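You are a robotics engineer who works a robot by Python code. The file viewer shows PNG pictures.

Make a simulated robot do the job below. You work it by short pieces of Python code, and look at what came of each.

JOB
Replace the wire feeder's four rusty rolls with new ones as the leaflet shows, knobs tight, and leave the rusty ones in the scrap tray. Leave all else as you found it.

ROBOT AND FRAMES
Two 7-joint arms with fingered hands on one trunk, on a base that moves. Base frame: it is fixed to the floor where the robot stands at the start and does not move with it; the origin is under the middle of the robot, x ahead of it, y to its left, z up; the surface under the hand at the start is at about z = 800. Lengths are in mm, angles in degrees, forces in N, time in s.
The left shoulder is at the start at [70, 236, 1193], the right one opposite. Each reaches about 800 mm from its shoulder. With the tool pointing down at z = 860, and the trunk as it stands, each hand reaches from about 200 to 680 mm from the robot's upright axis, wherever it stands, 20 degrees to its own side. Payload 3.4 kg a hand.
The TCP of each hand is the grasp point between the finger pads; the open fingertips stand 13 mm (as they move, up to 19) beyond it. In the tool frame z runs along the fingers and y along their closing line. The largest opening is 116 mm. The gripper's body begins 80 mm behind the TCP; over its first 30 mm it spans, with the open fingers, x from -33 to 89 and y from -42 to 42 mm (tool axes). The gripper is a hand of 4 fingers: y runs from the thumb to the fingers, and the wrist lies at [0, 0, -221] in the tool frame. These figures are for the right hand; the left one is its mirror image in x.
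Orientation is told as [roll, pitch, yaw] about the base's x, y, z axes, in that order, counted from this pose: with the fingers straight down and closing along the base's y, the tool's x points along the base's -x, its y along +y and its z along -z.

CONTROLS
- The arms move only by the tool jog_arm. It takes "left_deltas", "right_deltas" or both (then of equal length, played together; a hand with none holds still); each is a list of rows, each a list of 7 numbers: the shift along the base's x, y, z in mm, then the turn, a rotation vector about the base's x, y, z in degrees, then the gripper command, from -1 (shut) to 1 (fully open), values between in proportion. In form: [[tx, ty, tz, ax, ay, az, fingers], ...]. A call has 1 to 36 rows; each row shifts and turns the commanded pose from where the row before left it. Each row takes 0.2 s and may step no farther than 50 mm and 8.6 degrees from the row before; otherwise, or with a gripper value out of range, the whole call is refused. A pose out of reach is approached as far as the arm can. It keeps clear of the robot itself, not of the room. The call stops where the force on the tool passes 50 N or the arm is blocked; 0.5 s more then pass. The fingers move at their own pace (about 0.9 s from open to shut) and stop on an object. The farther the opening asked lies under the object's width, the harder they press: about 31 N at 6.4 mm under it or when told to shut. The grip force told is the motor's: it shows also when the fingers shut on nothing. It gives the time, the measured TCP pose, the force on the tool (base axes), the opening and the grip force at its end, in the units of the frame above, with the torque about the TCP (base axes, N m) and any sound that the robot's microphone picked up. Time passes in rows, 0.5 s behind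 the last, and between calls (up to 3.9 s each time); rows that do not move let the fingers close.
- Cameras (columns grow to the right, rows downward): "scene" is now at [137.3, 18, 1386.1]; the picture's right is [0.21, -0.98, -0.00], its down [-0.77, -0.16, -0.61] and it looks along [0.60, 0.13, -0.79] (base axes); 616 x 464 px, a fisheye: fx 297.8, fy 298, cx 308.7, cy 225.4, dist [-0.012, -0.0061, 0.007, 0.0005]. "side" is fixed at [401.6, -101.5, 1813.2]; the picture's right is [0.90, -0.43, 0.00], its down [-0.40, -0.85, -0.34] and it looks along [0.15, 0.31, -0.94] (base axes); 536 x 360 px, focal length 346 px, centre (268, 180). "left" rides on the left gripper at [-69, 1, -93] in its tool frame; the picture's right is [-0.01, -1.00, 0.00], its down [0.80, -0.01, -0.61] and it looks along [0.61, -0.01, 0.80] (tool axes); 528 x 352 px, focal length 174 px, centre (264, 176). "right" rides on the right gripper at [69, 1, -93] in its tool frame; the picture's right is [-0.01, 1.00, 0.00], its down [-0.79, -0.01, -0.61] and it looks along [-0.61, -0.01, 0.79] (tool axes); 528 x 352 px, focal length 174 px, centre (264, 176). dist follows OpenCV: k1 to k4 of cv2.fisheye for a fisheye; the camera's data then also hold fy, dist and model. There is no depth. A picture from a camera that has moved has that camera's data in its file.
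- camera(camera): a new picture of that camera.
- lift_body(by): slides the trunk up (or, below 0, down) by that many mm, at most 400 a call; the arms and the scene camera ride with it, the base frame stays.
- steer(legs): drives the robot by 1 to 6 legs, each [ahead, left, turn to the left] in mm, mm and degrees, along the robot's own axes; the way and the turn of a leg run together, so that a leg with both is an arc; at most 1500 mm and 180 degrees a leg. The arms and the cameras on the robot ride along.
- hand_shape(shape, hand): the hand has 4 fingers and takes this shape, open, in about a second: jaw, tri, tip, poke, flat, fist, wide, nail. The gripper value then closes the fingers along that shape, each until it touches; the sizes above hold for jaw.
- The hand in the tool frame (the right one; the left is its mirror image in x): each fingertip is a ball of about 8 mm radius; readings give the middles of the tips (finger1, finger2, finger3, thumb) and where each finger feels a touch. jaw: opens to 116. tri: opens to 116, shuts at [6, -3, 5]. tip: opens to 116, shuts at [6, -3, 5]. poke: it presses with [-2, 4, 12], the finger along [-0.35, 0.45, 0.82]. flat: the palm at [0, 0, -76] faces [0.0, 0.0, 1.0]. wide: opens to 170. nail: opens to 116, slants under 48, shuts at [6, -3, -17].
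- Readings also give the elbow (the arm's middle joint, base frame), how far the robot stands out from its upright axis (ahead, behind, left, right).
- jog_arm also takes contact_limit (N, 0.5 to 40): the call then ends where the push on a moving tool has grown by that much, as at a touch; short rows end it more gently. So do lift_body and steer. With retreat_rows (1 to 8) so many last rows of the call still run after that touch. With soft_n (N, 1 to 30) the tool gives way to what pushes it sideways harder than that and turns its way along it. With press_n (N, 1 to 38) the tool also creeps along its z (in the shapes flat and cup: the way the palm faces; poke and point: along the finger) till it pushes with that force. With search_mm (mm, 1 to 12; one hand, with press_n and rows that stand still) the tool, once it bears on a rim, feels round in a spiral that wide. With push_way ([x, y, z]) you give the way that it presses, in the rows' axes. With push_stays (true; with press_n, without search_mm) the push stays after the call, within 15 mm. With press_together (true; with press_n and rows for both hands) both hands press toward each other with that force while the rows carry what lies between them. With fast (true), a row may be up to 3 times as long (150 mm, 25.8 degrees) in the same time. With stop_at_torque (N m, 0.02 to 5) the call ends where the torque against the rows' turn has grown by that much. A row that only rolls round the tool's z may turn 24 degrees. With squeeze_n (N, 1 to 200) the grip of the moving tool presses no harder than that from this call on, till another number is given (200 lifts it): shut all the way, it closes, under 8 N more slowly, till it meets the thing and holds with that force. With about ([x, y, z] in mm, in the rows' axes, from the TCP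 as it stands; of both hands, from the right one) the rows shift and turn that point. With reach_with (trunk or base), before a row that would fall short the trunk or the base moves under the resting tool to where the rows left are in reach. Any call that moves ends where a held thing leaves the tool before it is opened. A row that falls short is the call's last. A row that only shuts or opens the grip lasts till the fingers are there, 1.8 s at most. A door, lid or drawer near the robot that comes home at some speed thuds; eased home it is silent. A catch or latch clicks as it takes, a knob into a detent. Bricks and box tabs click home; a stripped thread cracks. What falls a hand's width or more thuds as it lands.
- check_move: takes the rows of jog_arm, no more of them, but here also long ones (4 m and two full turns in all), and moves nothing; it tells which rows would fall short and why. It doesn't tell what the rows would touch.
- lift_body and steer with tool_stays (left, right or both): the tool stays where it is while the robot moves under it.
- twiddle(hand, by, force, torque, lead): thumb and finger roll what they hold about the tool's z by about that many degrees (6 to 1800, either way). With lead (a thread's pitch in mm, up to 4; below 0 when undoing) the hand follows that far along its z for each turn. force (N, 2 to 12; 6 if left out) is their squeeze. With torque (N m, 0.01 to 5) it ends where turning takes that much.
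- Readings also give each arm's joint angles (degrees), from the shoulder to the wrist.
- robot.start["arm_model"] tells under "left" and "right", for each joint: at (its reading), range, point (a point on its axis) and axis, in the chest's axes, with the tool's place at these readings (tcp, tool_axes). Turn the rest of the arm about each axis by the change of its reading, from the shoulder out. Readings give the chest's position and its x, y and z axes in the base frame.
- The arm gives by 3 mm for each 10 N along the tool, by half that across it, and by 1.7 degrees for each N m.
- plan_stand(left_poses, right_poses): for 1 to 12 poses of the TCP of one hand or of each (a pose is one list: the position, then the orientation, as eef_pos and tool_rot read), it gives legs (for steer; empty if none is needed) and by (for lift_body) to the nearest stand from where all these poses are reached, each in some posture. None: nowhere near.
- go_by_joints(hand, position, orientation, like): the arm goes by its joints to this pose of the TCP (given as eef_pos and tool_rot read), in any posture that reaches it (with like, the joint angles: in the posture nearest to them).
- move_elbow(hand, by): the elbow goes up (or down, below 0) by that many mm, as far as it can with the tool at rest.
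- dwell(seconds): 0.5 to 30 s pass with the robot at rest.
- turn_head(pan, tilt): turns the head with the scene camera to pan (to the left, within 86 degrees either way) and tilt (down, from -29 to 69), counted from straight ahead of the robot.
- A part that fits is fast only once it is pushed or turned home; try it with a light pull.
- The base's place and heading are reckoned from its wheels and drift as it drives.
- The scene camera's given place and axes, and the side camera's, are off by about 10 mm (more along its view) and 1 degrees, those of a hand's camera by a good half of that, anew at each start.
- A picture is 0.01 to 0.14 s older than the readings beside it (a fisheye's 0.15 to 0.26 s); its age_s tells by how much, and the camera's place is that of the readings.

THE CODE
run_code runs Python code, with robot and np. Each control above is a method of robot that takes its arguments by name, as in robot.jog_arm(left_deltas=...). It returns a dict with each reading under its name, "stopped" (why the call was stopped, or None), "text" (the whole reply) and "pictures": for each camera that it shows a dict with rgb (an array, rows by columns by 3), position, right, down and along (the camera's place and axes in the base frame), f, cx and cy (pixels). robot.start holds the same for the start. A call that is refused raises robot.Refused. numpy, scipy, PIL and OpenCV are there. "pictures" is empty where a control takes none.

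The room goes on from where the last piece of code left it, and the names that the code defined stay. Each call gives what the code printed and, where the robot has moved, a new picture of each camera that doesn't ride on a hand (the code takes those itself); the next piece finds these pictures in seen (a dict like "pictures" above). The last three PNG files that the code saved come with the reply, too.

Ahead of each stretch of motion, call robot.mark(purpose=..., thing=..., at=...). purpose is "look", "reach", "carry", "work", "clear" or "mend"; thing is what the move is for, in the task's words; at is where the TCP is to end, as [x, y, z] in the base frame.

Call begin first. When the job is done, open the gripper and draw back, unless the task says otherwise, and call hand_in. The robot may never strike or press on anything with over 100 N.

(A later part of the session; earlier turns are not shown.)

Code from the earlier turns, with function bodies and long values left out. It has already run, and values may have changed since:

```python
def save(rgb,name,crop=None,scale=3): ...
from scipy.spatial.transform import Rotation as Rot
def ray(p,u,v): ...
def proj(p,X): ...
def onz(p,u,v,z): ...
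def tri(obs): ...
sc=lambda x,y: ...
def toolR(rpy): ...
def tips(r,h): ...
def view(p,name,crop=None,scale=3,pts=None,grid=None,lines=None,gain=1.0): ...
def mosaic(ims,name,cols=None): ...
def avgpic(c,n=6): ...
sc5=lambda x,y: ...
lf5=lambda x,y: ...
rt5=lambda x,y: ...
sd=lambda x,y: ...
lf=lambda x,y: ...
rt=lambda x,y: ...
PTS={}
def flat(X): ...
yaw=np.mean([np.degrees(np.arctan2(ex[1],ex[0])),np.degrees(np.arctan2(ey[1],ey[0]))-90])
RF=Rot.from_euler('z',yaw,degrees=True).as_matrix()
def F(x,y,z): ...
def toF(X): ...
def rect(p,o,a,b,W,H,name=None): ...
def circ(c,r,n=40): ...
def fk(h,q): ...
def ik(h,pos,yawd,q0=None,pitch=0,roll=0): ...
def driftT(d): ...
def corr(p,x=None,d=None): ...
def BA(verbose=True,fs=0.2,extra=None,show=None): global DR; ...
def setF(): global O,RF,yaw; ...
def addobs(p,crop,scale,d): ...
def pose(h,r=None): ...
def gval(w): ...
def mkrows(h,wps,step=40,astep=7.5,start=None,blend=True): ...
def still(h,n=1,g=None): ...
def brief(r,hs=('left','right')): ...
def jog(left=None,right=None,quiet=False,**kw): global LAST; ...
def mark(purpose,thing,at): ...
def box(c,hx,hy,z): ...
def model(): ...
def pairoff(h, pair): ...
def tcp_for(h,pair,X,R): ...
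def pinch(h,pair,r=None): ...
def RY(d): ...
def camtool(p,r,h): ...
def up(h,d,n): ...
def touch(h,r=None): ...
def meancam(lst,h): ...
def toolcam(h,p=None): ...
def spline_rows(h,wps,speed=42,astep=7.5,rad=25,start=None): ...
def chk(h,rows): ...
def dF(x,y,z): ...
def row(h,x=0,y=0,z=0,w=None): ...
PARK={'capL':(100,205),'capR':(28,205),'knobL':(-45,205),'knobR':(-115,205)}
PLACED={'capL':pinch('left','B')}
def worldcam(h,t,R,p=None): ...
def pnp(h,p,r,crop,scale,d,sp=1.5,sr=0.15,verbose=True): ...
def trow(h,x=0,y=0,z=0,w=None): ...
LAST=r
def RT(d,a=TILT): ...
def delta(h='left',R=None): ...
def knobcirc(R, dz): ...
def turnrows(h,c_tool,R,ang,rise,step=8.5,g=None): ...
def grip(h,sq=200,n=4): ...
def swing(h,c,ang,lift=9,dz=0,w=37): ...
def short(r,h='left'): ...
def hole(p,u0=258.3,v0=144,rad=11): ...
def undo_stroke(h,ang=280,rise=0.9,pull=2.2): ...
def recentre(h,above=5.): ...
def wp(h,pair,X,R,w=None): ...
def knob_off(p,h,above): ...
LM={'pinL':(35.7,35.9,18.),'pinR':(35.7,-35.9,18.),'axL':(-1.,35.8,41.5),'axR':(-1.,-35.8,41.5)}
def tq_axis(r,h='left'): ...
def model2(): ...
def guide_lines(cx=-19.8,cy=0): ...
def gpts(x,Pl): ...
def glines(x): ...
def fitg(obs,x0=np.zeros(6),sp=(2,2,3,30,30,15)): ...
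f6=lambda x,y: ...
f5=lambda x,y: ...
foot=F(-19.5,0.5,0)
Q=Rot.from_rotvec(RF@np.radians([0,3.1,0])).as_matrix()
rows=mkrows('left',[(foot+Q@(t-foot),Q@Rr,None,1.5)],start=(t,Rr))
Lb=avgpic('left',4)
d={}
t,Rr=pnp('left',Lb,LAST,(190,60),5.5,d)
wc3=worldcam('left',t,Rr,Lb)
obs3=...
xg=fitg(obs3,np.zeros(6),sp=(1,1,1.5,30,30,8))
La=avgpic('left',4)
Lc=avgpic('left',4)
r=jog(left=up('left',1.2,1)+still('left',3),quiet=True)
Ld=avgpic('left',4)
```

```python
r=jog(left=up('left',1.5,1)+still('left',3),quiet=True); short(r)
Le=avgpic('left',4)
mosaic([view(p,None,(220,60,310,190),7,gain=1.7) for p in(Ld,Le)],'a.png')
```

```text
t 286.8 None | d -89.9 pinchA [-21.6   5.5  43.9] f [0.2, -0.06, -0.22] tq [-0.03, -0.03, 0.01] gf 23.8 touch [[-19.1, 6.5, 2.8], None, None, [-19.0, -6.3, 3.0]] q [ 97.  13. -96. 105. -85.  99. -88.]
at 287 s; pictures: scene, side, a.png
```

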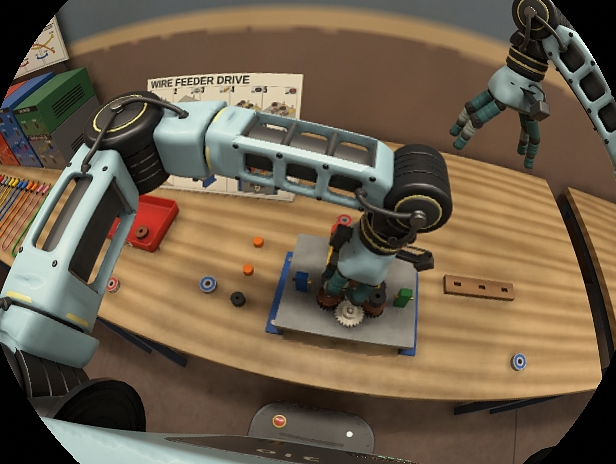

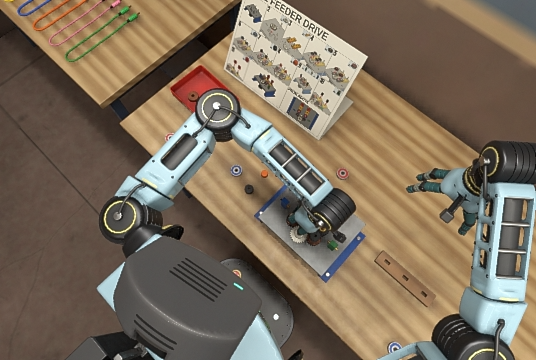

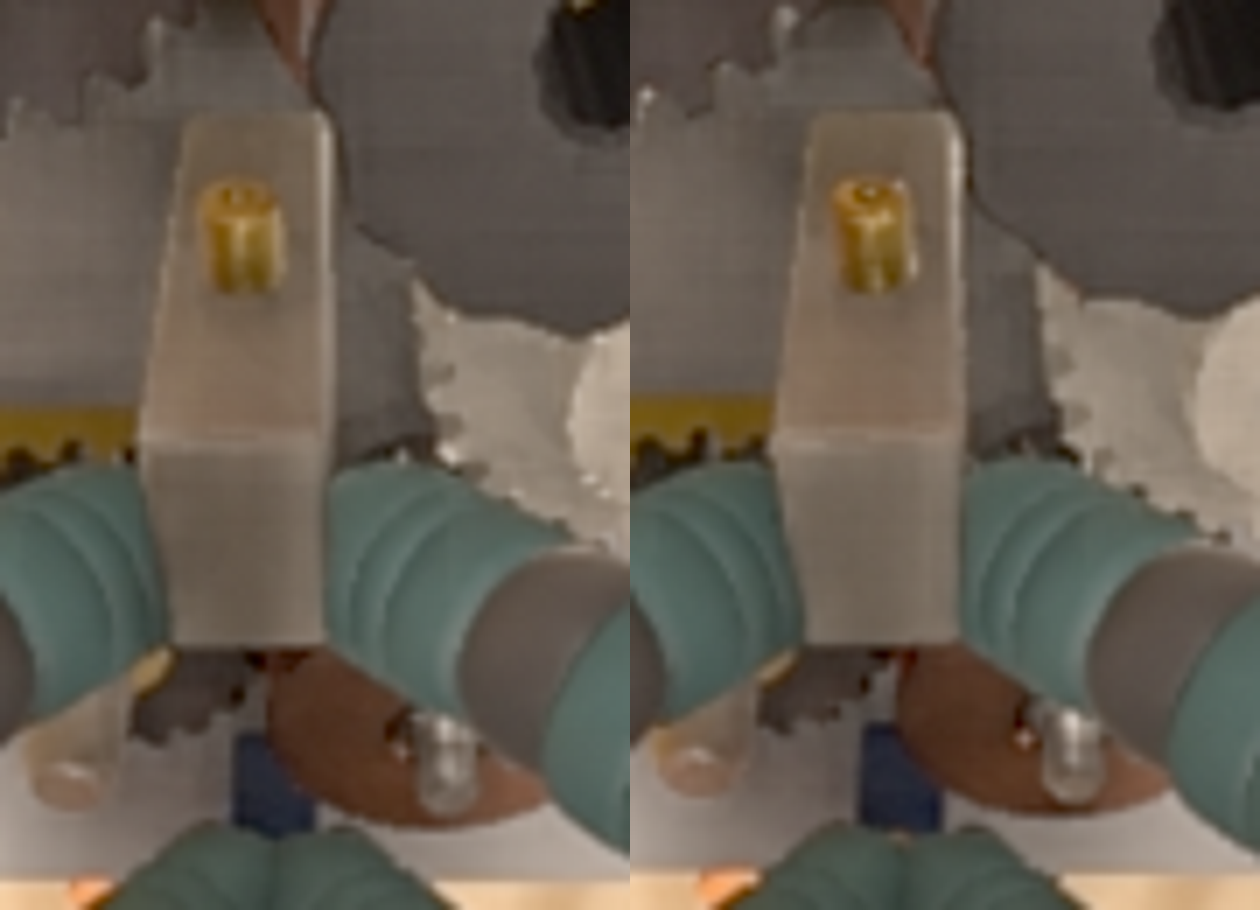

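```python
r=jog(left=up('left',-5,3)+up('left',-9,9),contact_limit=25,squeeze_n=30,quiet=True); short(r)
Lf=avgpic('left',4)
mosaic([view(p,None,(220,60,310,190),7,gain=1.7) for p in(La,Lf)],'a.png')
```

```text
t 290.0 stopped in row 12 (left hand): the force on the tool changed by as much as was asked; the commanded pose now lies on the row's line, as far along as the tool got | d -89.9 pinchA [-20.    3.8  42.7] f [-0.4, 1.4, 4.6] tq [-0.02, -0.06, 0.02] gf 29.9 touch [[-18.7, 8.6, 2.9], None, None, [-18.1, -5.2, 3.0]] q [ 96.  13. -96. 105. -85.  98. -88.]
at 290 s; pictures: scene, side, a.png
```

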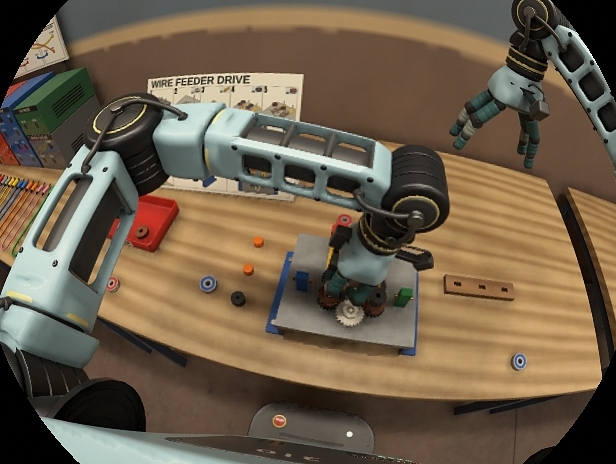

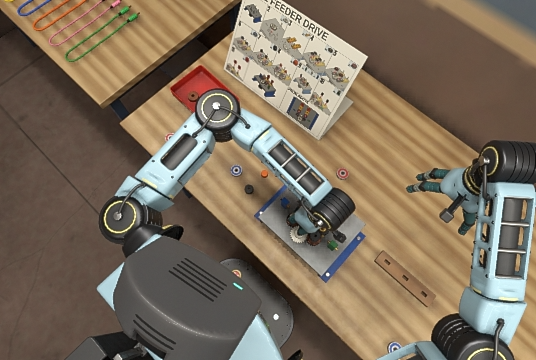

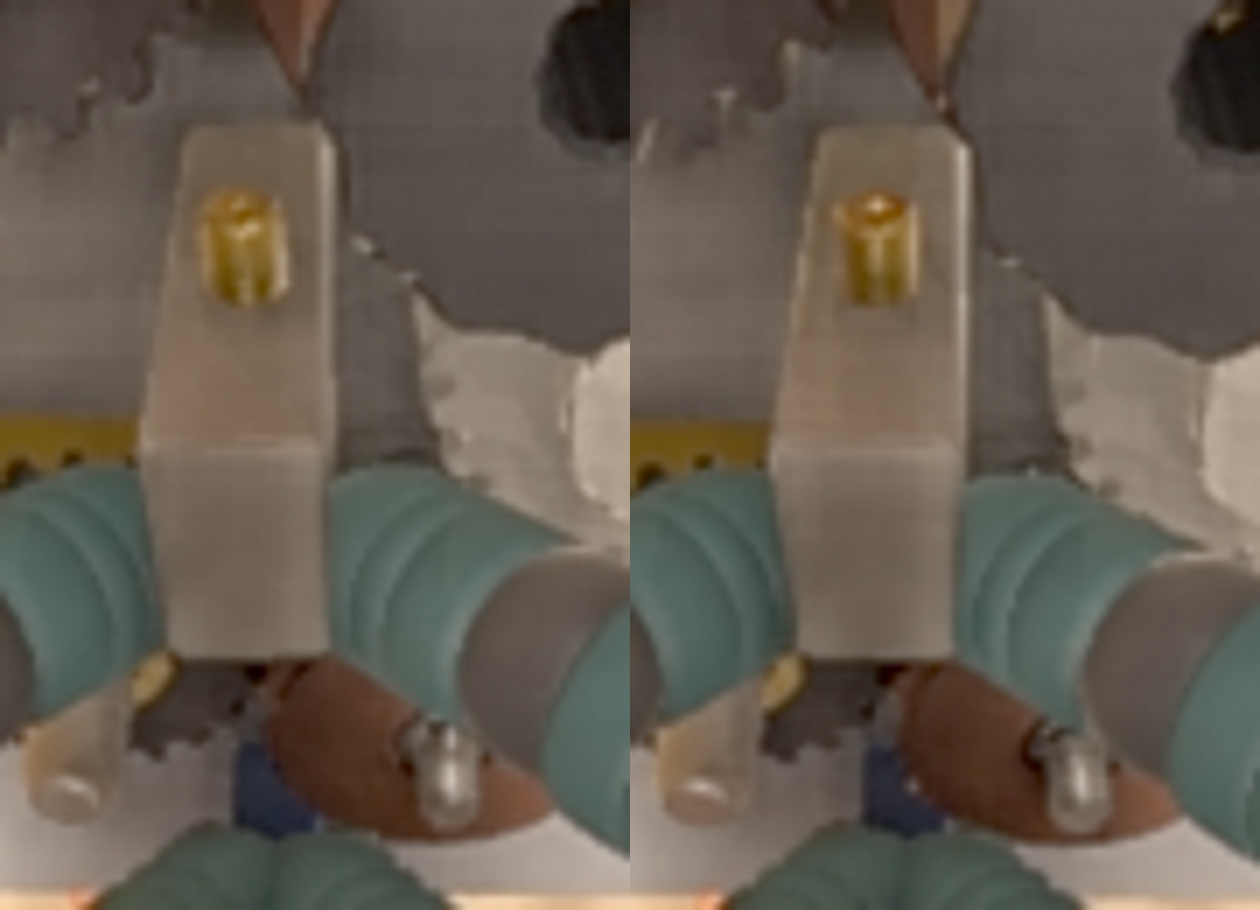

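```python
mark('clear','white wire guide',pose('left')[0]+[0,0,30])
r=jog(left=up('left',1.6,1)+[row('left',w=26)],quiet=True)
pa=pinch('left','A'); TILT=18.
def RT(d,a=None): return toolR([0,TILT if a is None else a,yaw+d])
rows=spline_rows('left',[wp('left','A',pa+[0,0,32],pose('left')[1]),wp('left','A',F(-38.5,-35.8,78),RT(-150),36),wp('left','A',F(-38.5,-35.8,69),RT(-163),36)],rad=8,astep=8.3)
if chk('left',rows):
    mark('reach','right black knob',tcp_for('left','A',F(-38.4,-36,53.3),RT(-163)))
    r=jog(left=rows,quiet=True); short(r)
    L8=avgpic('left',4); S8=r
    view(corr(L8),'a.png',(130,20,400,220),5.5,gain=1.6,grid=10,lines=guide_lines())
    print(robot.check_move(left_deltas=turnrows('left',pairoff('left','A'),pose('left')[1],290,0))['text'])
```

```text
11 rows: every row is in reach
t 294.3 None | d -162.8 pinchA [-38.4 -33.8  69.3] f [0.1, -0.3, 1.2] tq [-0.02, 0.02, -0.02] gf 0.0 touch None q [ 102.    9.  -95.  113.  -96.   93. -148.] 
every row is in reach
left fingertips at the last pose, as now bent (base frame): [[571.0, -25.0, 938.0], [601.0, -44.0, 950.0], [629.0, 0.0, 951.0], [599.0, 18.0, 938.0]]
at 294 s; pictures: scene, side, a.png
```

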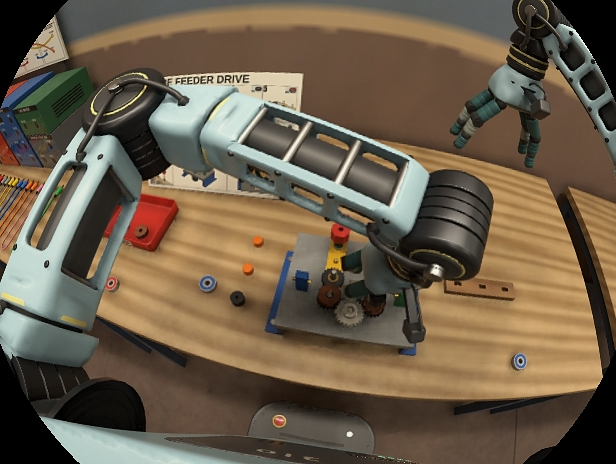

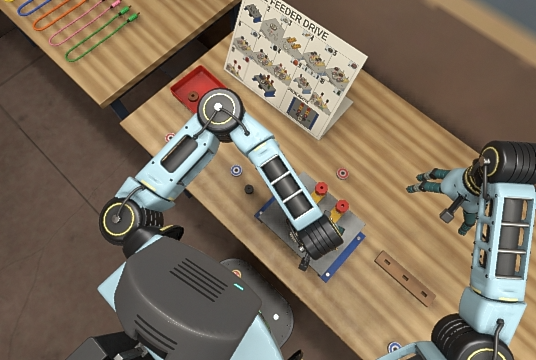

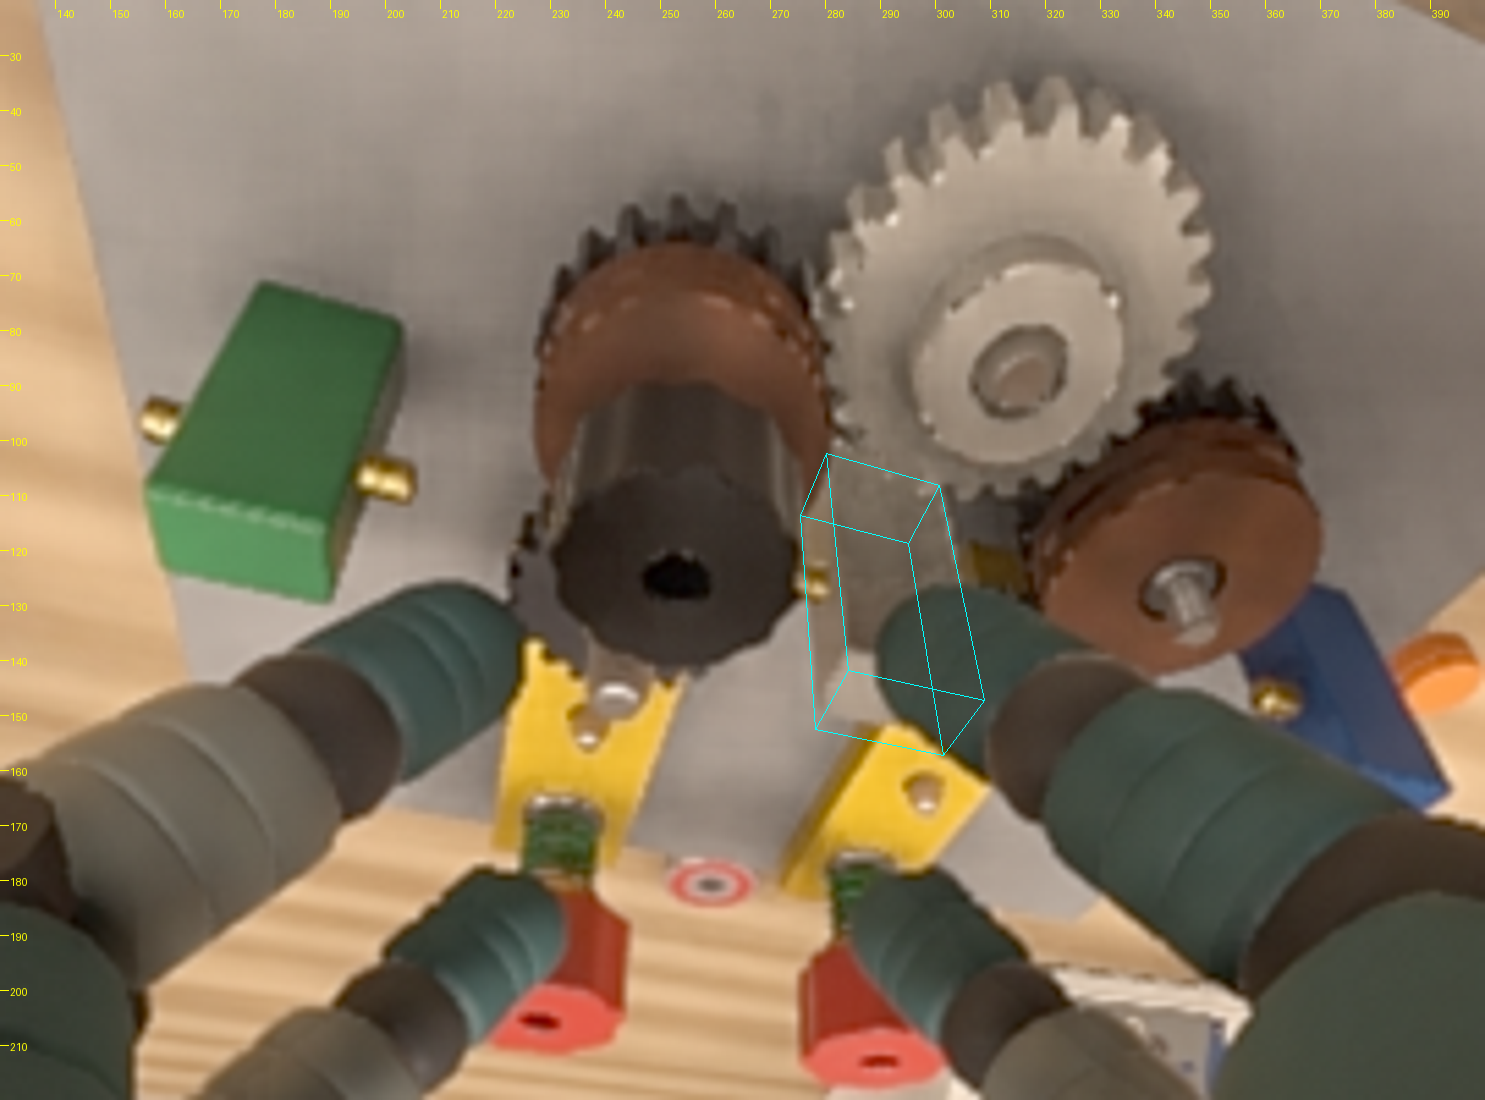

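```python
d={}; d[(-38.5,-35.8,57.3)]=(676,577); d[LM['stL']]=(1195,627); d[LM['axR']]=(616,696); d['gear']=(1019,371); d[LM['pinR']]=(587,738); d[LM['pinL']]=(925,799); d['rdR']=(540,1020); d['rdL']=(880,1061); d['redB']=(710,884)
t,Rr=pnp('left',L8,S8,(130,20),5.5,d); print(toF(t+Rr@pairoff('left','A')))
R=RT(-163); g=tcp_for('left','A',F(-38.5,-35.8,53.6),R)
r=jog(left=mkrows('left',[(g+[0,0,8],R,36,12),(g,R,33,4)],start=(t,Rr)),contact_limit=3,quiet=True); short(r)
def undo_stroke(h,ang=280,rise=0.9,pull=2.2,sq=16):
    r=grip(h,sq); tc=r.get(h+'_touch'); ft=np.array(r[h+'_fingertips'])
    c=pairoff(h,'A')*[1,1,0]+[0,0,4.]
    if tc and tc[0] and tc[3]:
        m=(np.array(tc[0])+tc[3])/2; c[:2]=0.5*c[:2]+0.5*m[:2]
    print('   grip',tc,ft[1:3].tolist(),'idle z',[round(toF(x)[2],1) for x in tips(r,h)[1:3]])
    assert tc and tc[0] and tc[3] and min(toF(x)[2] for x in tips(r,h)[1:3])>61
    rows=turnrows(h,c,pose(h)[1],ang,rise)
    for k in range(1,9): rows[-k][2]+=pull/8
    r=jog(**{h:rows+still(h,min(3,36-len(rows)))},stop_at_torque=0.3,quiet=True); short(r,h)
    return r,c
recentre('left',3.8)
mark('work','right black knob',pose('left')[0])
r,c=undo_stroke('left',ang=288,pull=0); turned=355+288
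Lb=avgpic('left',3); view(corr(Lb),'a.png',(150,20,380,220),5,gain=1.7,lines=guide_lines())
```

```text
read [-23.2 -29.5  79.7] cam [-24.6 -28.3  78.2] pnp [-22.7 -27.4  79.9] rot [-0.53, 18.22, -142.57] res [0.0, -0.4, 0.3, 1.0, 0.3, 0.6, -0.5, -0.2, 0.0, -0.1, 0.2, 0.5, 0.0, -0.1, -0.5, -0.4, 0.1, -0.1]
[-38.7 -32.3  69.2]
t 295.5 None | d -163.1 pinchA [-38.6 -37.9  52.2] f [0.4, 0.7, 0.4] tq [0.01, 0.02, -0.02] gf 0.2 touch None q [ 100.    9.  -96.  113.  -98.   91. -148.] 
   off [0.2 0.1 0. ] [258.4 144.8]
   grip [[-18.9, 12.7, 5.5], None, None, [-18.8, -14.8, 4.3]] [[19.0, 6.7, 4.2], [18.2, -5.4, 3.7]] idle z [np.float64(64.1), np.float64(64.3)]
t 304.8 None | d 124.7 pinchA [-38.7 -38.7  54.5] f [-0.32, 2.53, -0.08] tq [0.01, -0.01, -0.02] gf 15.9 touch [[-19.3, 12.9, 3.9], None, None, [-18.3, -13.6, 4.0]] q [ 118.   17. -111.  120.  -85.   54.  136.]
at 305 s; pictures: scene, side, a.png
```

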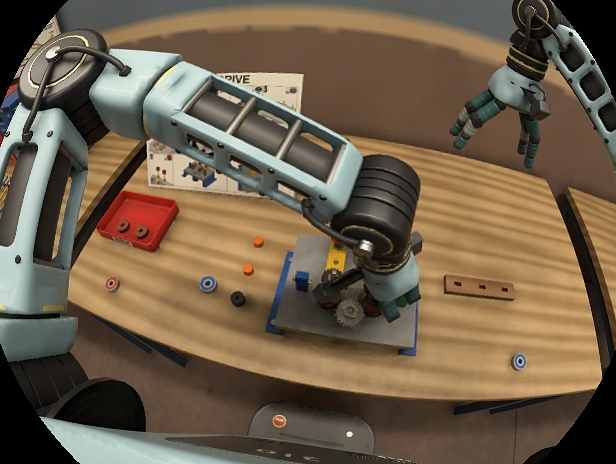

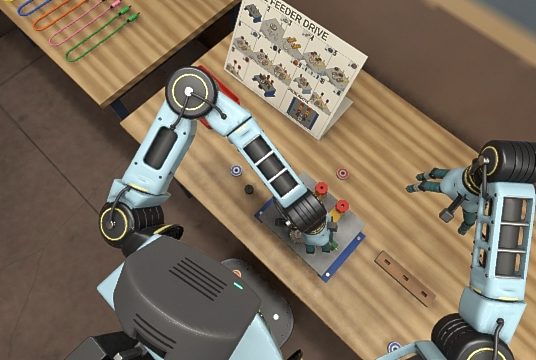

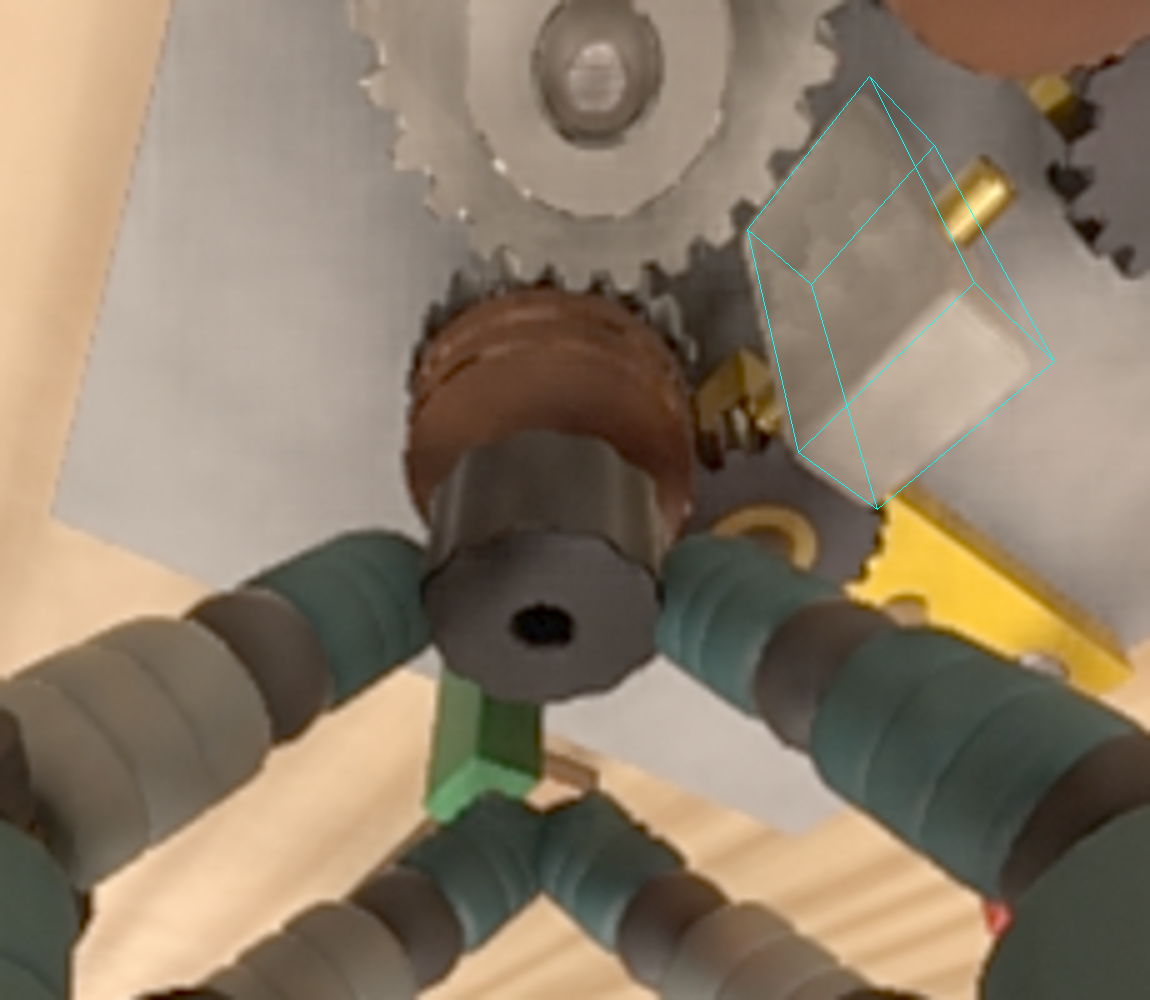

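```python
ims=[]; dz=-0.1
for k in range(4):
    r=swing('left',c,-165-delta(),dz=dz)
    if not recentre('left',4.2): break
    pull=2.2 if turned+290>1300 else 0.
    r,c=undo_stroke('left',ang=290,rise=0.9,pull=pull); turned+=290; dz=-0.1-pull
    Lb=avgpic('left',2); print('   turned',turned,r['left_elbow'],r['chest position']); ims.append(view(corr(Lb),None,(200,30,380,200),3.7,gain=1.7,lines=guide_lines()))
    if r['stopped'] or (pull and r.get('left_mean force',r['left_force'])[2]>-2) or r['left_joint angles'][5]<35: break
mosaic(ims,'a.png',2)
```

```text
off [-0.3 -0.4  0. ] [257.9 144.6]
   grip [[-17.3, 12.4, 5.0], None, None, [-18.8, -13.9, 4.6]] [[18.9, 7.1, 5.1], [18.7, -5.7, 5.4]] idle z [np.float64(64.7), np.float64(64.3)]
t 320.2 None | d 125.6 pinchA [-37.7 -37.3  52.9] f [-0.1, 1.3, 3.8] tq [0.03, 0.06, -0.05] gf 16.0 touch [[-18.1, 13.0, 3.7], None, None, [-19.2, -14.1, 4.1]] q [ 114.   18. -108.  120.  -88.   57.  137.] 
   turned 933 [443.6, 294.0, 1237.1] [245.2, -89.3, 1138.9]
   off [1.6 1.2 0. ] [259.9 147.5]
   grip [[-20.0, 12.1, 3.8], None, None, [-20.2, -15.1, 4.2]] [[18.6, 7.9, 3.9], [19.3, -4.1, 3.9]] idle z [np.float64(65.5), np.float64(65.7)]
t 338.2 None | d 124.6 pinchA [-37.4 -40.9  53.7] f [3.3, -4.8, 0.5] tq [-0.04, 0.0, 0.0] gf 15.9 touch [[-19.4, 12.4, 4.3], None, None, [-19.9, -14.5, 2.6]] q [ 119.   17. -112.  120.  -85.   52.  136.] 
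   turned 1223 [437.3, 288.3, 1261.6] [248.2, -92.5, 1139.5]
   off [0.8 1.3 0. ] [260.4 146.6]
   grip [[-18.8, 12.8, 3.6], None, None, [-19.6, -14.3, 4.2]] [[18.7, 5.3, 3.9], [18.3, -4.9, 3.9]] idle z [np.float64(64.0), np.float64(63.9)]
t 355.6 None | d 125.7 pinchA [-36.7 -37.8  55.3] f [-1.2, -1.8, -1.7] tq [-0.05, 0.01, 0.06] gf 16.3 touch [[-18.5, 12.8, 4.5], None, None, [-18.7, -14.3, 4.9]] q [ 115.   18. -108.  120.  -87.   57.  137.] 
   turned 1513 [441.2, 297.0, 1245.1] [246.9, -90.5, 1139.2]
at 356 s; pictures: scene, side, a.png
```

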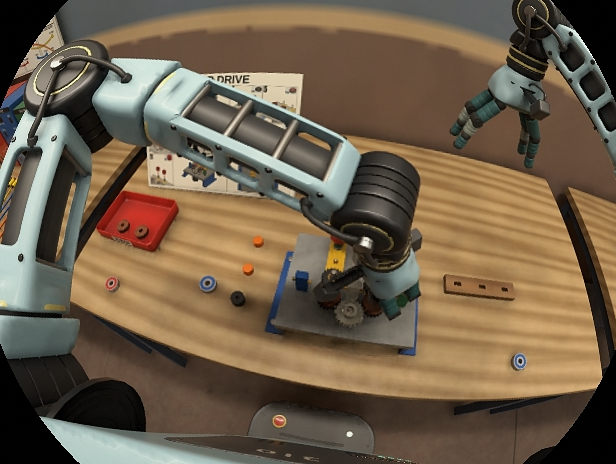

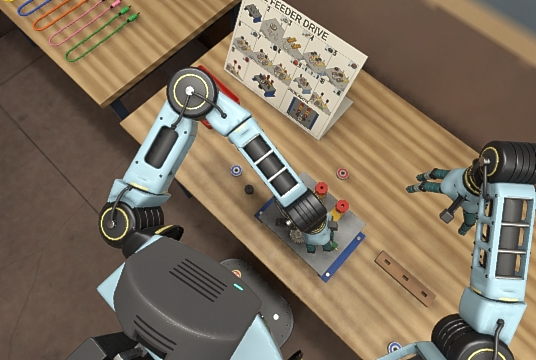

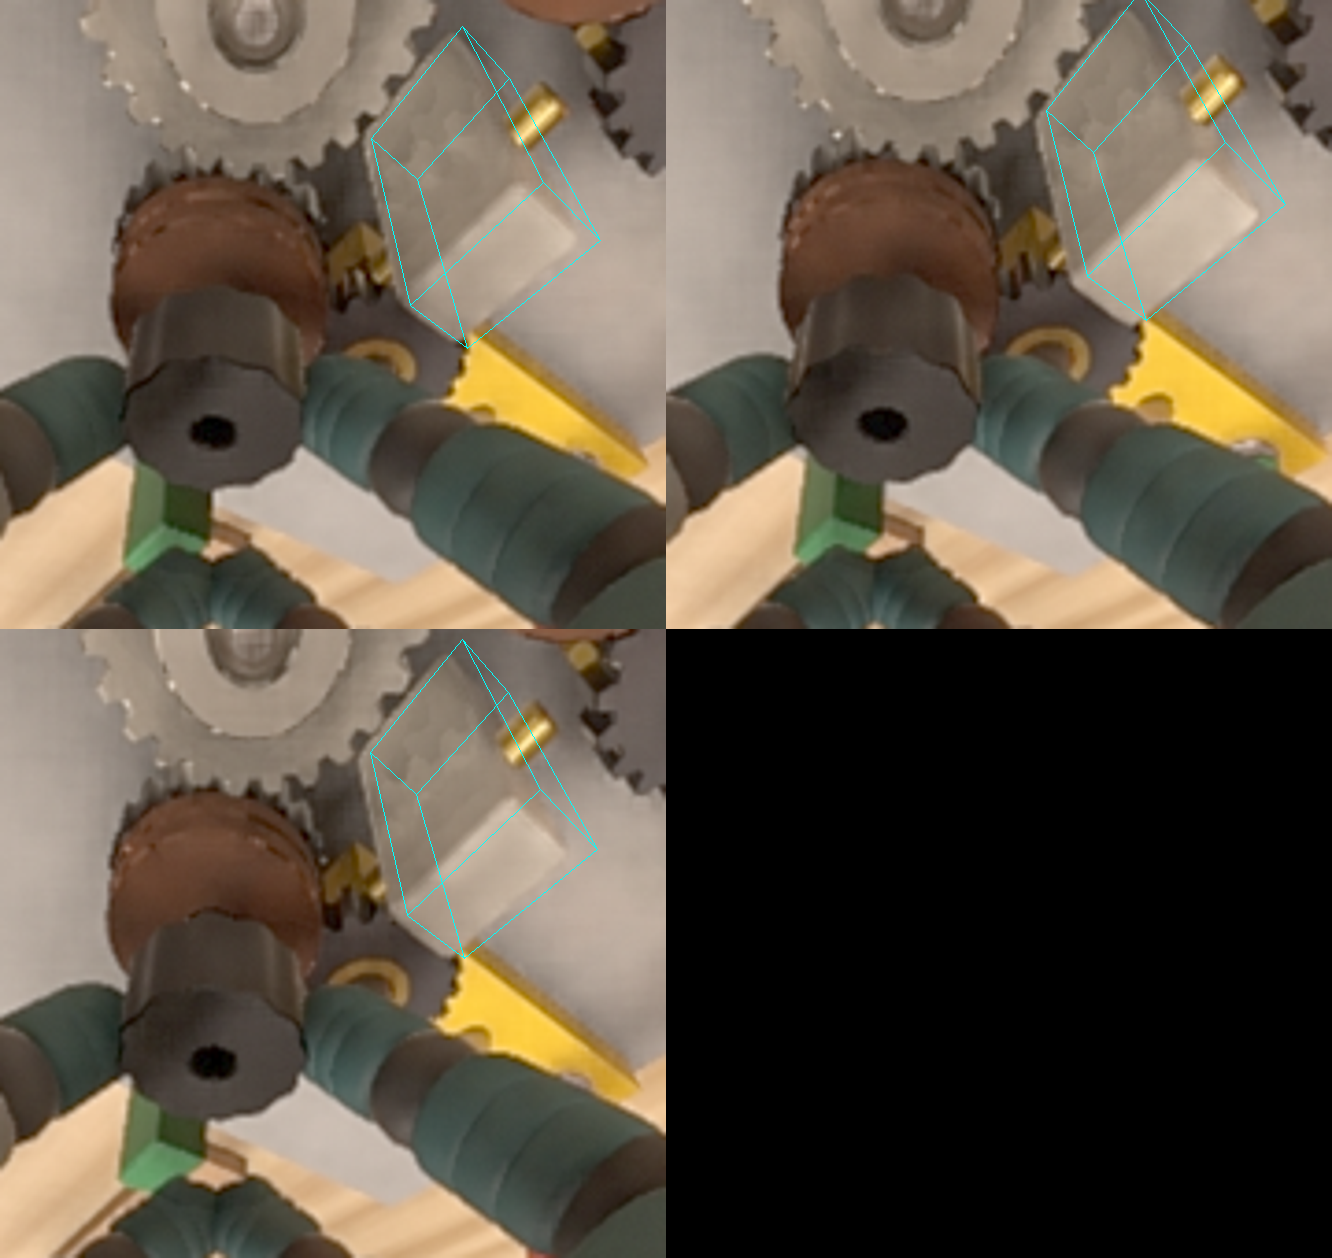

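```python
mark('carry','right black knob',pose('left')[0]+[0,0,18])
r=jog(left=up('left',4,3)+up('left',14,4),contact_limit=4,quiet=True); short(r)
Lb=avgpic('left',3); view(corr(Lb),'a.png',(150,20,380,220),5,gain=1.7)
```

```text
t 357.5 None | d 125.5 pinchA [-35.9 -38.3  72.8] f [0.1, -0.5, 0.6] tq [-0.05, 0.01, 0.01] gf 16.3 touch [[-19.0, 13.6, 4.3], None, None, [-18.8, -13.5, 3.6]] q [ 116.   19. -106.  120.  -85.   59.  136.]
at 358 s; pictures: scene, side, a.png
```

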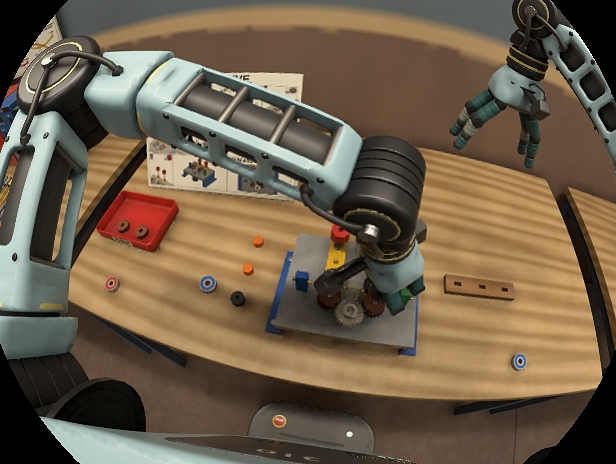

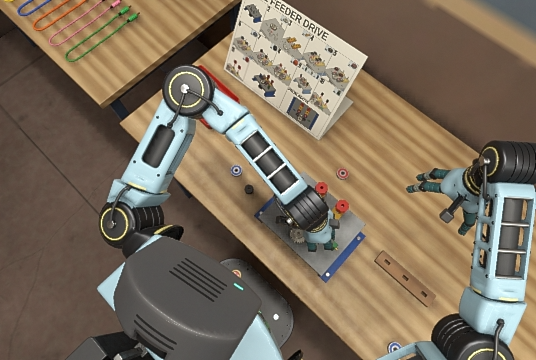

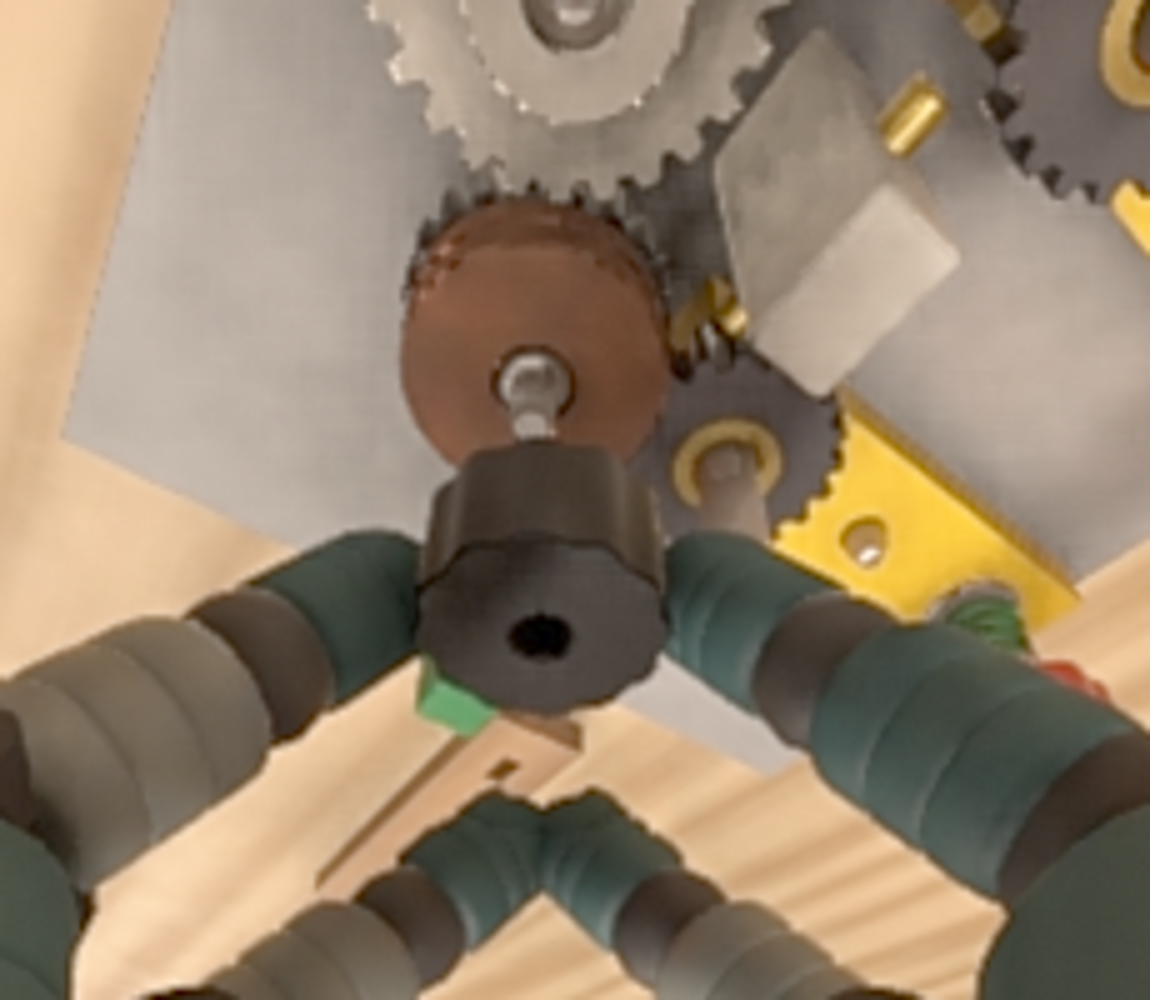

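```python
pa=pinch('left','A'); PARK['knobR']=(-108,205)
tgA=F(*PARK['knobR'],-45)
rows=spline_rows('left',[wp('left','A',pa+[0,0,18],RT(115)),wp('left','A',F(-90,190,90),RT(40)),wp('left','A',tgA+[0,0,25],RT(0)),wp('left','A',tgA,RT(0))],rad=18,astep=8.3)
if chk('left',rows):
    mark('carry','right black knob',tcp_for('left','A',tgA-[0,0,9],RT(0)))
    r=jog(left=rows,quiet=True)
    r=jog(left=[row('left',0,0,-3)]*6,contact_limit=2,quiet=True); short(r)
    Lb=avgpic('left',3); view(toolcam('left',Lb),'a.png',(150,20,380,220),4,gain=1.5,lines=[knobcirc(pose('left')[1],5.5)])
    SC3=avgpic('scene',8); view(corr(SC3),'b.png',(285,235,425,335),10,gain=1.5,lines=model2())
```

```text
17 rows: every row is in reach
t 364.0 stopped in row 6 (left hand): the force on the tool changed by as much as was asked; the commanded pose now lies on the row's line, as far along as the tool got | d -0.1 pinchA [-108.5  205.1  -56. ] f [0.3, 0.1, 0.3] tq [-0.05, 0.02, 0.03] gf 15.9 touch [[-18.9, 11.9, 3.5], None, None, [-19.0, -15.2, 3.7]] q [  91.   65. -114.  134.  -89.   80.  -22.]
at 364 s; pictures: scene, side, a.png, b.png
```

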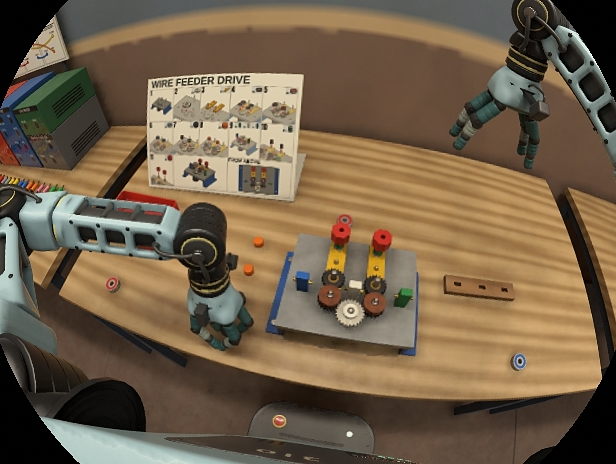

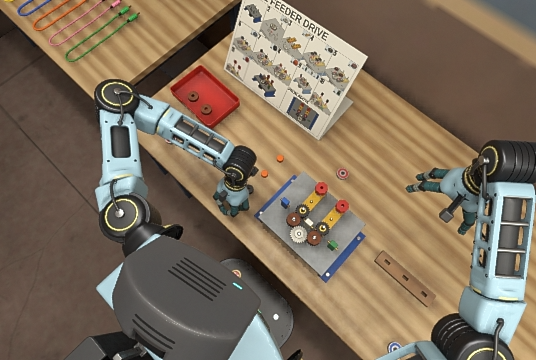

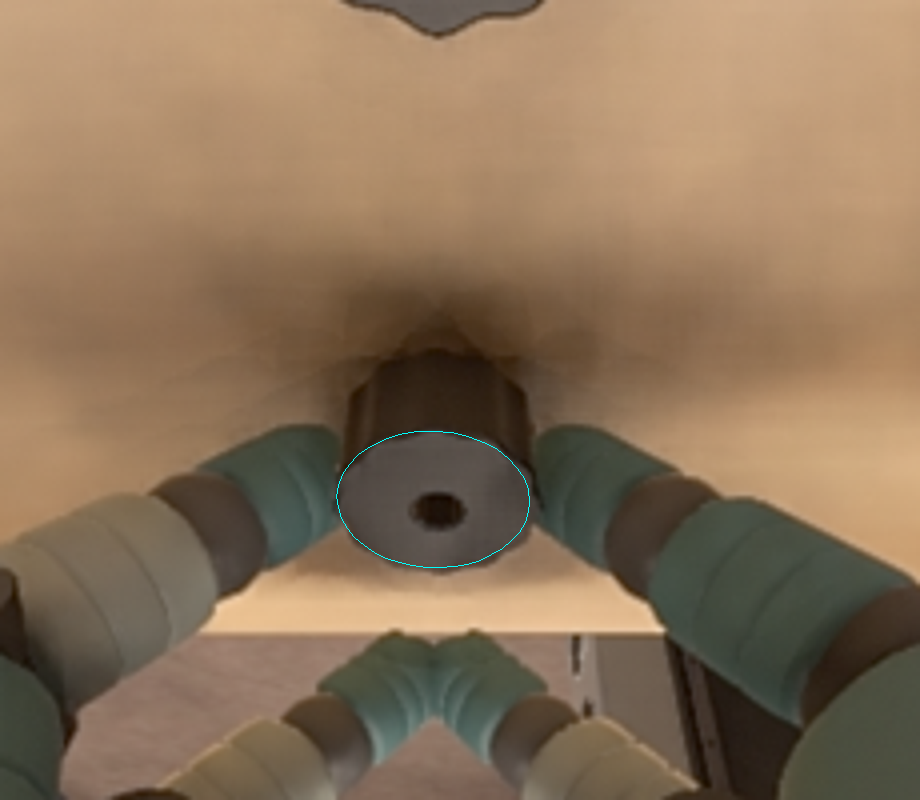

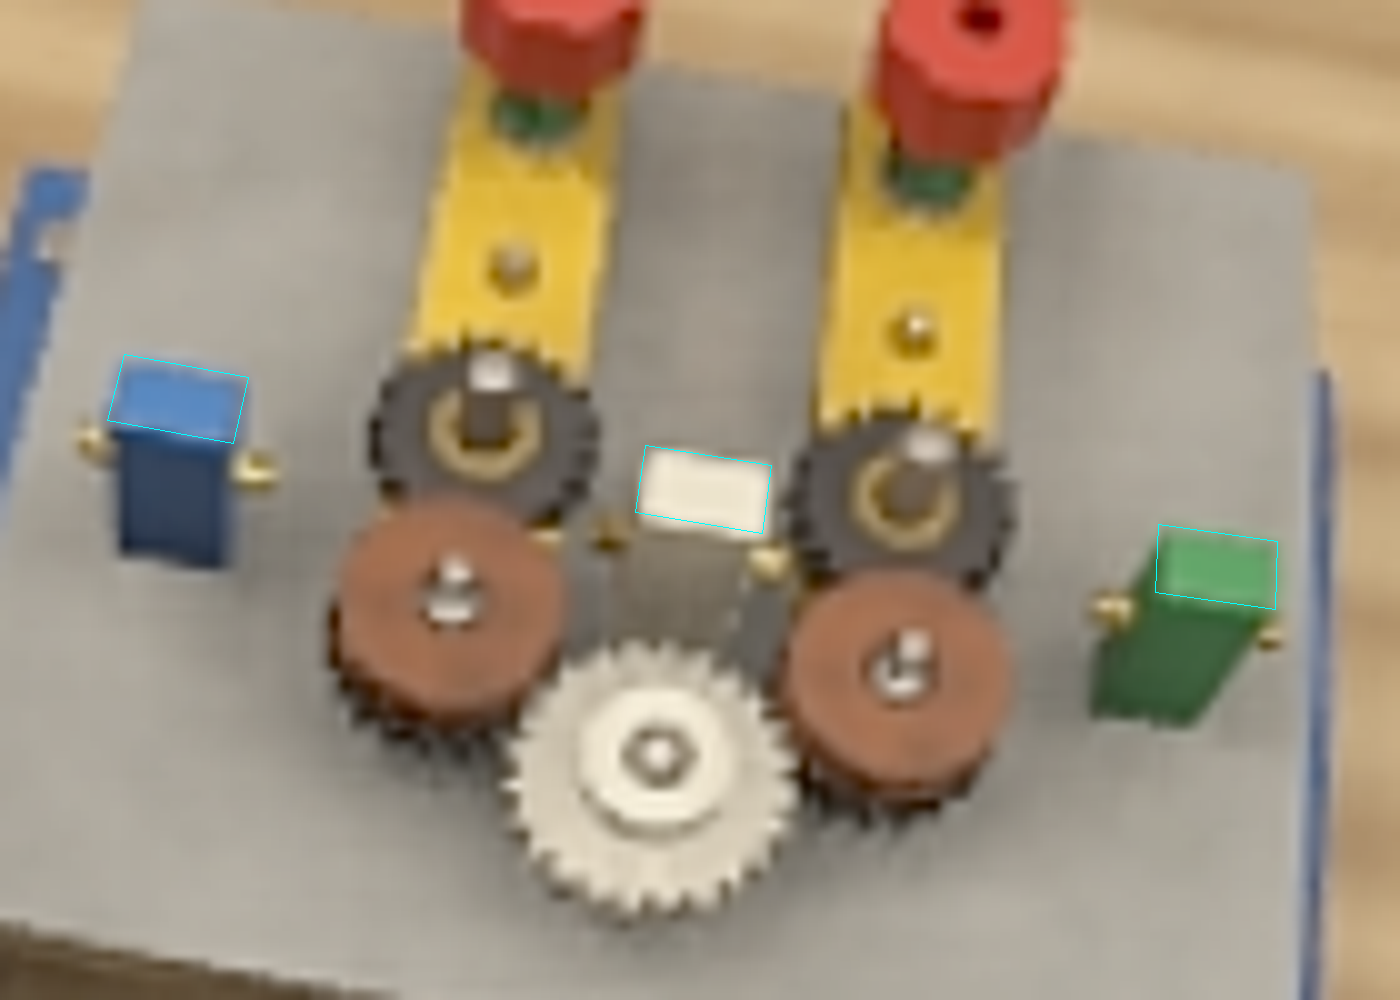

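```python
tc=toolcam('left')
def onx(p,u,v,x):
    d=ray(p,u,v); return p['position']+d*(x-p['position'][0])/d[0]
print('open44: tip',onx(tc,557/2.7,375/2.7,-19.2),'dist joint',onx(tc,487/2.7,418/2.7,-19.2),'knuckle',onx(tc,270/2.7,473/2.7,-30))
print('open32: tip',onx(tc,585/2.7,375/2.7,-19.2),'dist joint',onx(tc,516/2.7,415/2.7,-19.2),'knuckle',onx(tc,298/2.7,467/2.7,-30))
def finger(x,s,w):
    tip=np.array([x,s*w,4.5]); kn=np.array([x,s*(w*0.62+37),-30.]); base=np.array([x,s*30,-76.])
    pts=[(tip+(kn-tip)*f,8+2*f) for f in np.linspace(0,1,10)]+[(kn+(base-kn)*f,13) for f in np.linspace(0,1,6)]
    return pts
def sd_cyl(P,c,r,z0,z1):
    a=np.hypot(P[:,0]-c[0],P[:,1]-c[1])-r; b=np.maximum(z0-P[:,2],P[:,2]-z1)
    return np.hypot(np.maximum(a,0),np.maximum(b,0))+np.minimum(np.maximum(a,b),0)
def sd_box(P,c,h):
    q=np.abs(P-c)-h; return np.linalg.norm(np.maximum(q,0),axis=1)+np.minimum(q.max(1),0)
def obstacles(P,present):
    o={}
    for nm,y in(('blue',83),('white',0),('green',-83)):
        o[nm]=np.minimum(sd_box(P,np.array([-19.8,y,24.1]),np.array([6,10,24.1])),sd_box(P,np.array([-19.8,y,29]),np.array([2.5,18,2.5])))
    o['pinion']=np.minimum(sd_cyl(P,(-57.2,0),24,0,22),sd_cyl(P,(-57.2,0),12,0,30))
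    for s,n in((1,'L'),(-1,'R')):
        o['axle'+n]=sd_cyl(P,(-1,35.8*s),5,0,42); o['stud'+n]=sd_cyl(P,(-38.4,35.9*s),4,0,44)
        o['gears'+n]=np.minimum(sd_cyl(P,(-1,35.8*s),20,0,22),sd_cyl(P,(-38.4,35.9*s),20,0,22))
        o['red'+n]=sd_cyl(P,(69.6,35.8*s),17,38,62)
        if 'd'+n in present: o['d'+n]=sd_cyl(P,(-38.4,35.9*s),18,22,34.3)
        if 'p'+n in present: o['p'+n]=sd_cyl(P,(-1,35.8*s),18,22,34.3)
        if 'k'+n in present: o['k'+n]=sd_cyl(P,(-38.4,35.9*s),13.5,34,56.3)
    return o
def clearance(X,d,tilt,pair,present,ws=((29.5,29.5),(23.5,6)),h='left'):
    R=toolR([0,tilt,d]); po=pairoff(h,pair); worst=(99,'')
    for wa,wi in ws:
        pr=sum([finger(po[0],s,wa) for s in(1,-1)]+[finger(-po[0],s,wi) for s in(1,-1)],[])
        P=np.array(X)+(np.array([p for p,_ in pr])-po)@R.T; rr=np.array([r for _,r in pr])
        for k,v in obstacles(P,present).items():
            m=(v-rr).min()
            if m<worst[0]: worst=(round(float(m),1),k)
    return worst
for nm,X,pres in[('driveL',(-38.4,35.9,31.5),['dR']),('driveR',(-38.5,-35.8,31.5),['dL'])]:
    for tilt in(0,10,18):
        res=sorted([(clearance(X,d,tilt,'A',pres),d) for d in range(-180,180,5)],reverse=True)[:6]; print(nm,'A',tilt,res)
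for nm,X,pres in[('pressL',(-1,35.8,31),['dL','dR','pR']),('pressR',(-1,-35.8,31),['dL','dR','pL'])]:
    for tilt in(0,-8,5):
        res=sorted([(clearance(X,d,tilt,'B',pres),d) for d in range(-180,180,5)],reverse=True)[:4]; print(nm,'B',tilt,res)
```

```text
open44: tip [-19.2  29.6   6.1] dist joint [-19.2  37.6 -11.4] knuckle [-30.   47.8 -41.9]
open32: tip [-19.2  23.8   6.1] dist joint [-19.2  32.8 -10.4] knuckle [-30.   45.4 -40.7]
driveL A 0 [((0.1, 'pinion'), 0), ((-2.2, 'pinion'), -5), ((-2.5, 'pinion'), 5), ((-4.1, 'pinion'), -10), ((-4.2, 'pinion'), -45), ((-4.3, 'blue'), -50)]
driveL A 10 [((0.2, 'pinion'), 0), ((-2.4, 'pinion'), -50), ((-3.1, 'white'), 5), ((-3.1, 'blue'), -5), ((-4.3, 'pinion'), -45), ((-4.3, 'blue'), -110)]
driveL A 18 [((-2.3, 'blue'), 0), ((-2.4, 'pinion'), -50), ((-3.0, 'blue'), -110), ((-4.1, 'blue'), -55), ((-4.4, 'pinion'), -45), ((-4.5, 'blue'), -105)]
driveR A 0 [((-0.0, 'pinion'), 0), ((-2.3, 'pinion'), 5), ((-2.4, 'pinion'), -5), ((-4.3, 'pinion'), 45), ((-4.3, 'pinion'), 10), ((-4.3, 'green'), 50)]
driveR A 10 [((0.1, 'pinion'), 0), ((-2.4, 'pinion'), 50), ((-3.0, 'white'), -5), ((-3.0, 'green'), 5), ((-4.2, 'green'), 110), ((-4.4, 'pinion'), 45)]
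driveR A 18 [((-2.2, 'white'), 0), ((-2.5, 'pinion'), 50), ((-2.9, 'green'), 110), ((-4.0, 'green'), 55), ((-4.4, 'pinion'), 45), ((-4.4, 'green'), 105)]
pressL B 0 [((2.1, 'gearsL'), 0), ((0.2, 'white'), -5), ((0.2, 'blue'), 5), ((-3.4, 'white'), -10)]
pressL B -8 [((1.2, 'blue'), 0), ((-2.5, 'white'), -5), ((-2.5, 'blue'), 5), ((-4.6, 'blue'), 35)]
pressL B 5 [((2.1, 'gearsL'), 0), ((1.7, 'white'), -5), ((1.7, 'blue'), 5), ((-1.8, 'white'), -10)]
pressR B 0 [((2.1, 'gearsR'), 0), ((0.2, 'white'), 5), ((0.2, 'green'), -5), ((-3.4, 'white'), 10)]
pressR B -8 [((1.2, 'white'), 0), ((-2.5, 'white'), 5), ((-2.5, 'green'), -5), ((-4.6, 'green'), -35)]
pressR B 5 [((2.1, 'gearsR'), 0), ((1.7, 'white'), 5), ((1.7, 'green'), -5), ((-1.8, 'white'), 10)]
at 364 s; pictures: none, as the robot has not moved
```

```python
PLACED['knobR']=pinch('left','A')
SD3=avgpic('side',6); cs=corr(SD3)
view(cs,'b.png',(160,55,290,200),7,gain=1.3,grid=10,lines=[circ(F(61,502,-53),18),circ(F(61,570,-53),18),box((90,534),62,94,-65),circ(F(128,503,-53),18),circ(F(128,570,-53),18)])
pa=pinch('left','A')
mark('clear','right black knob',pose('left')[0]+[0,0,40])
r=jog(left=[row('left',w=41)],quiet=True)
RD=RT(0,4)
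rows=spline_rows('left',[wp('left','A',pa+[0,0,30],RT(0)),wp('left','A',F(-90,185,80),RT(0,10)),wp('left','A',F(-38.4,36,80),RD),wp('left','A',F(-38.4,36,60),RD)],rad=16)
if chk('left',rows):
    mark('reach','left rusty drive roll',tcp_for('left','A',F(-38.4,36,32),RD))
    r=jog(left=rows+still('left',1),quiet=True); short(r)
    L8=avgpic('left',4); S8=r
    view(corr(L8),'a.png',(150,0,420,200),5.5,gain=1.6,grid=10,lines=model2(),pts=[F(*LM[k]) for k in LM]+[PTS['gear'],PTS['plFL']])
```

```text
9 rows: every row is in reach
t 367.6 None | d 0.3 pinchA [-37.8  34.   59. ] f [-0.1, -0.3, -0.7] tq [0.0, 0.02, 0.01] gf 0.1 touch None q [103.  27. -99. 119. -77.  82.   1.]
at 368 s; pictures: scene, side, b.png, a.png
```

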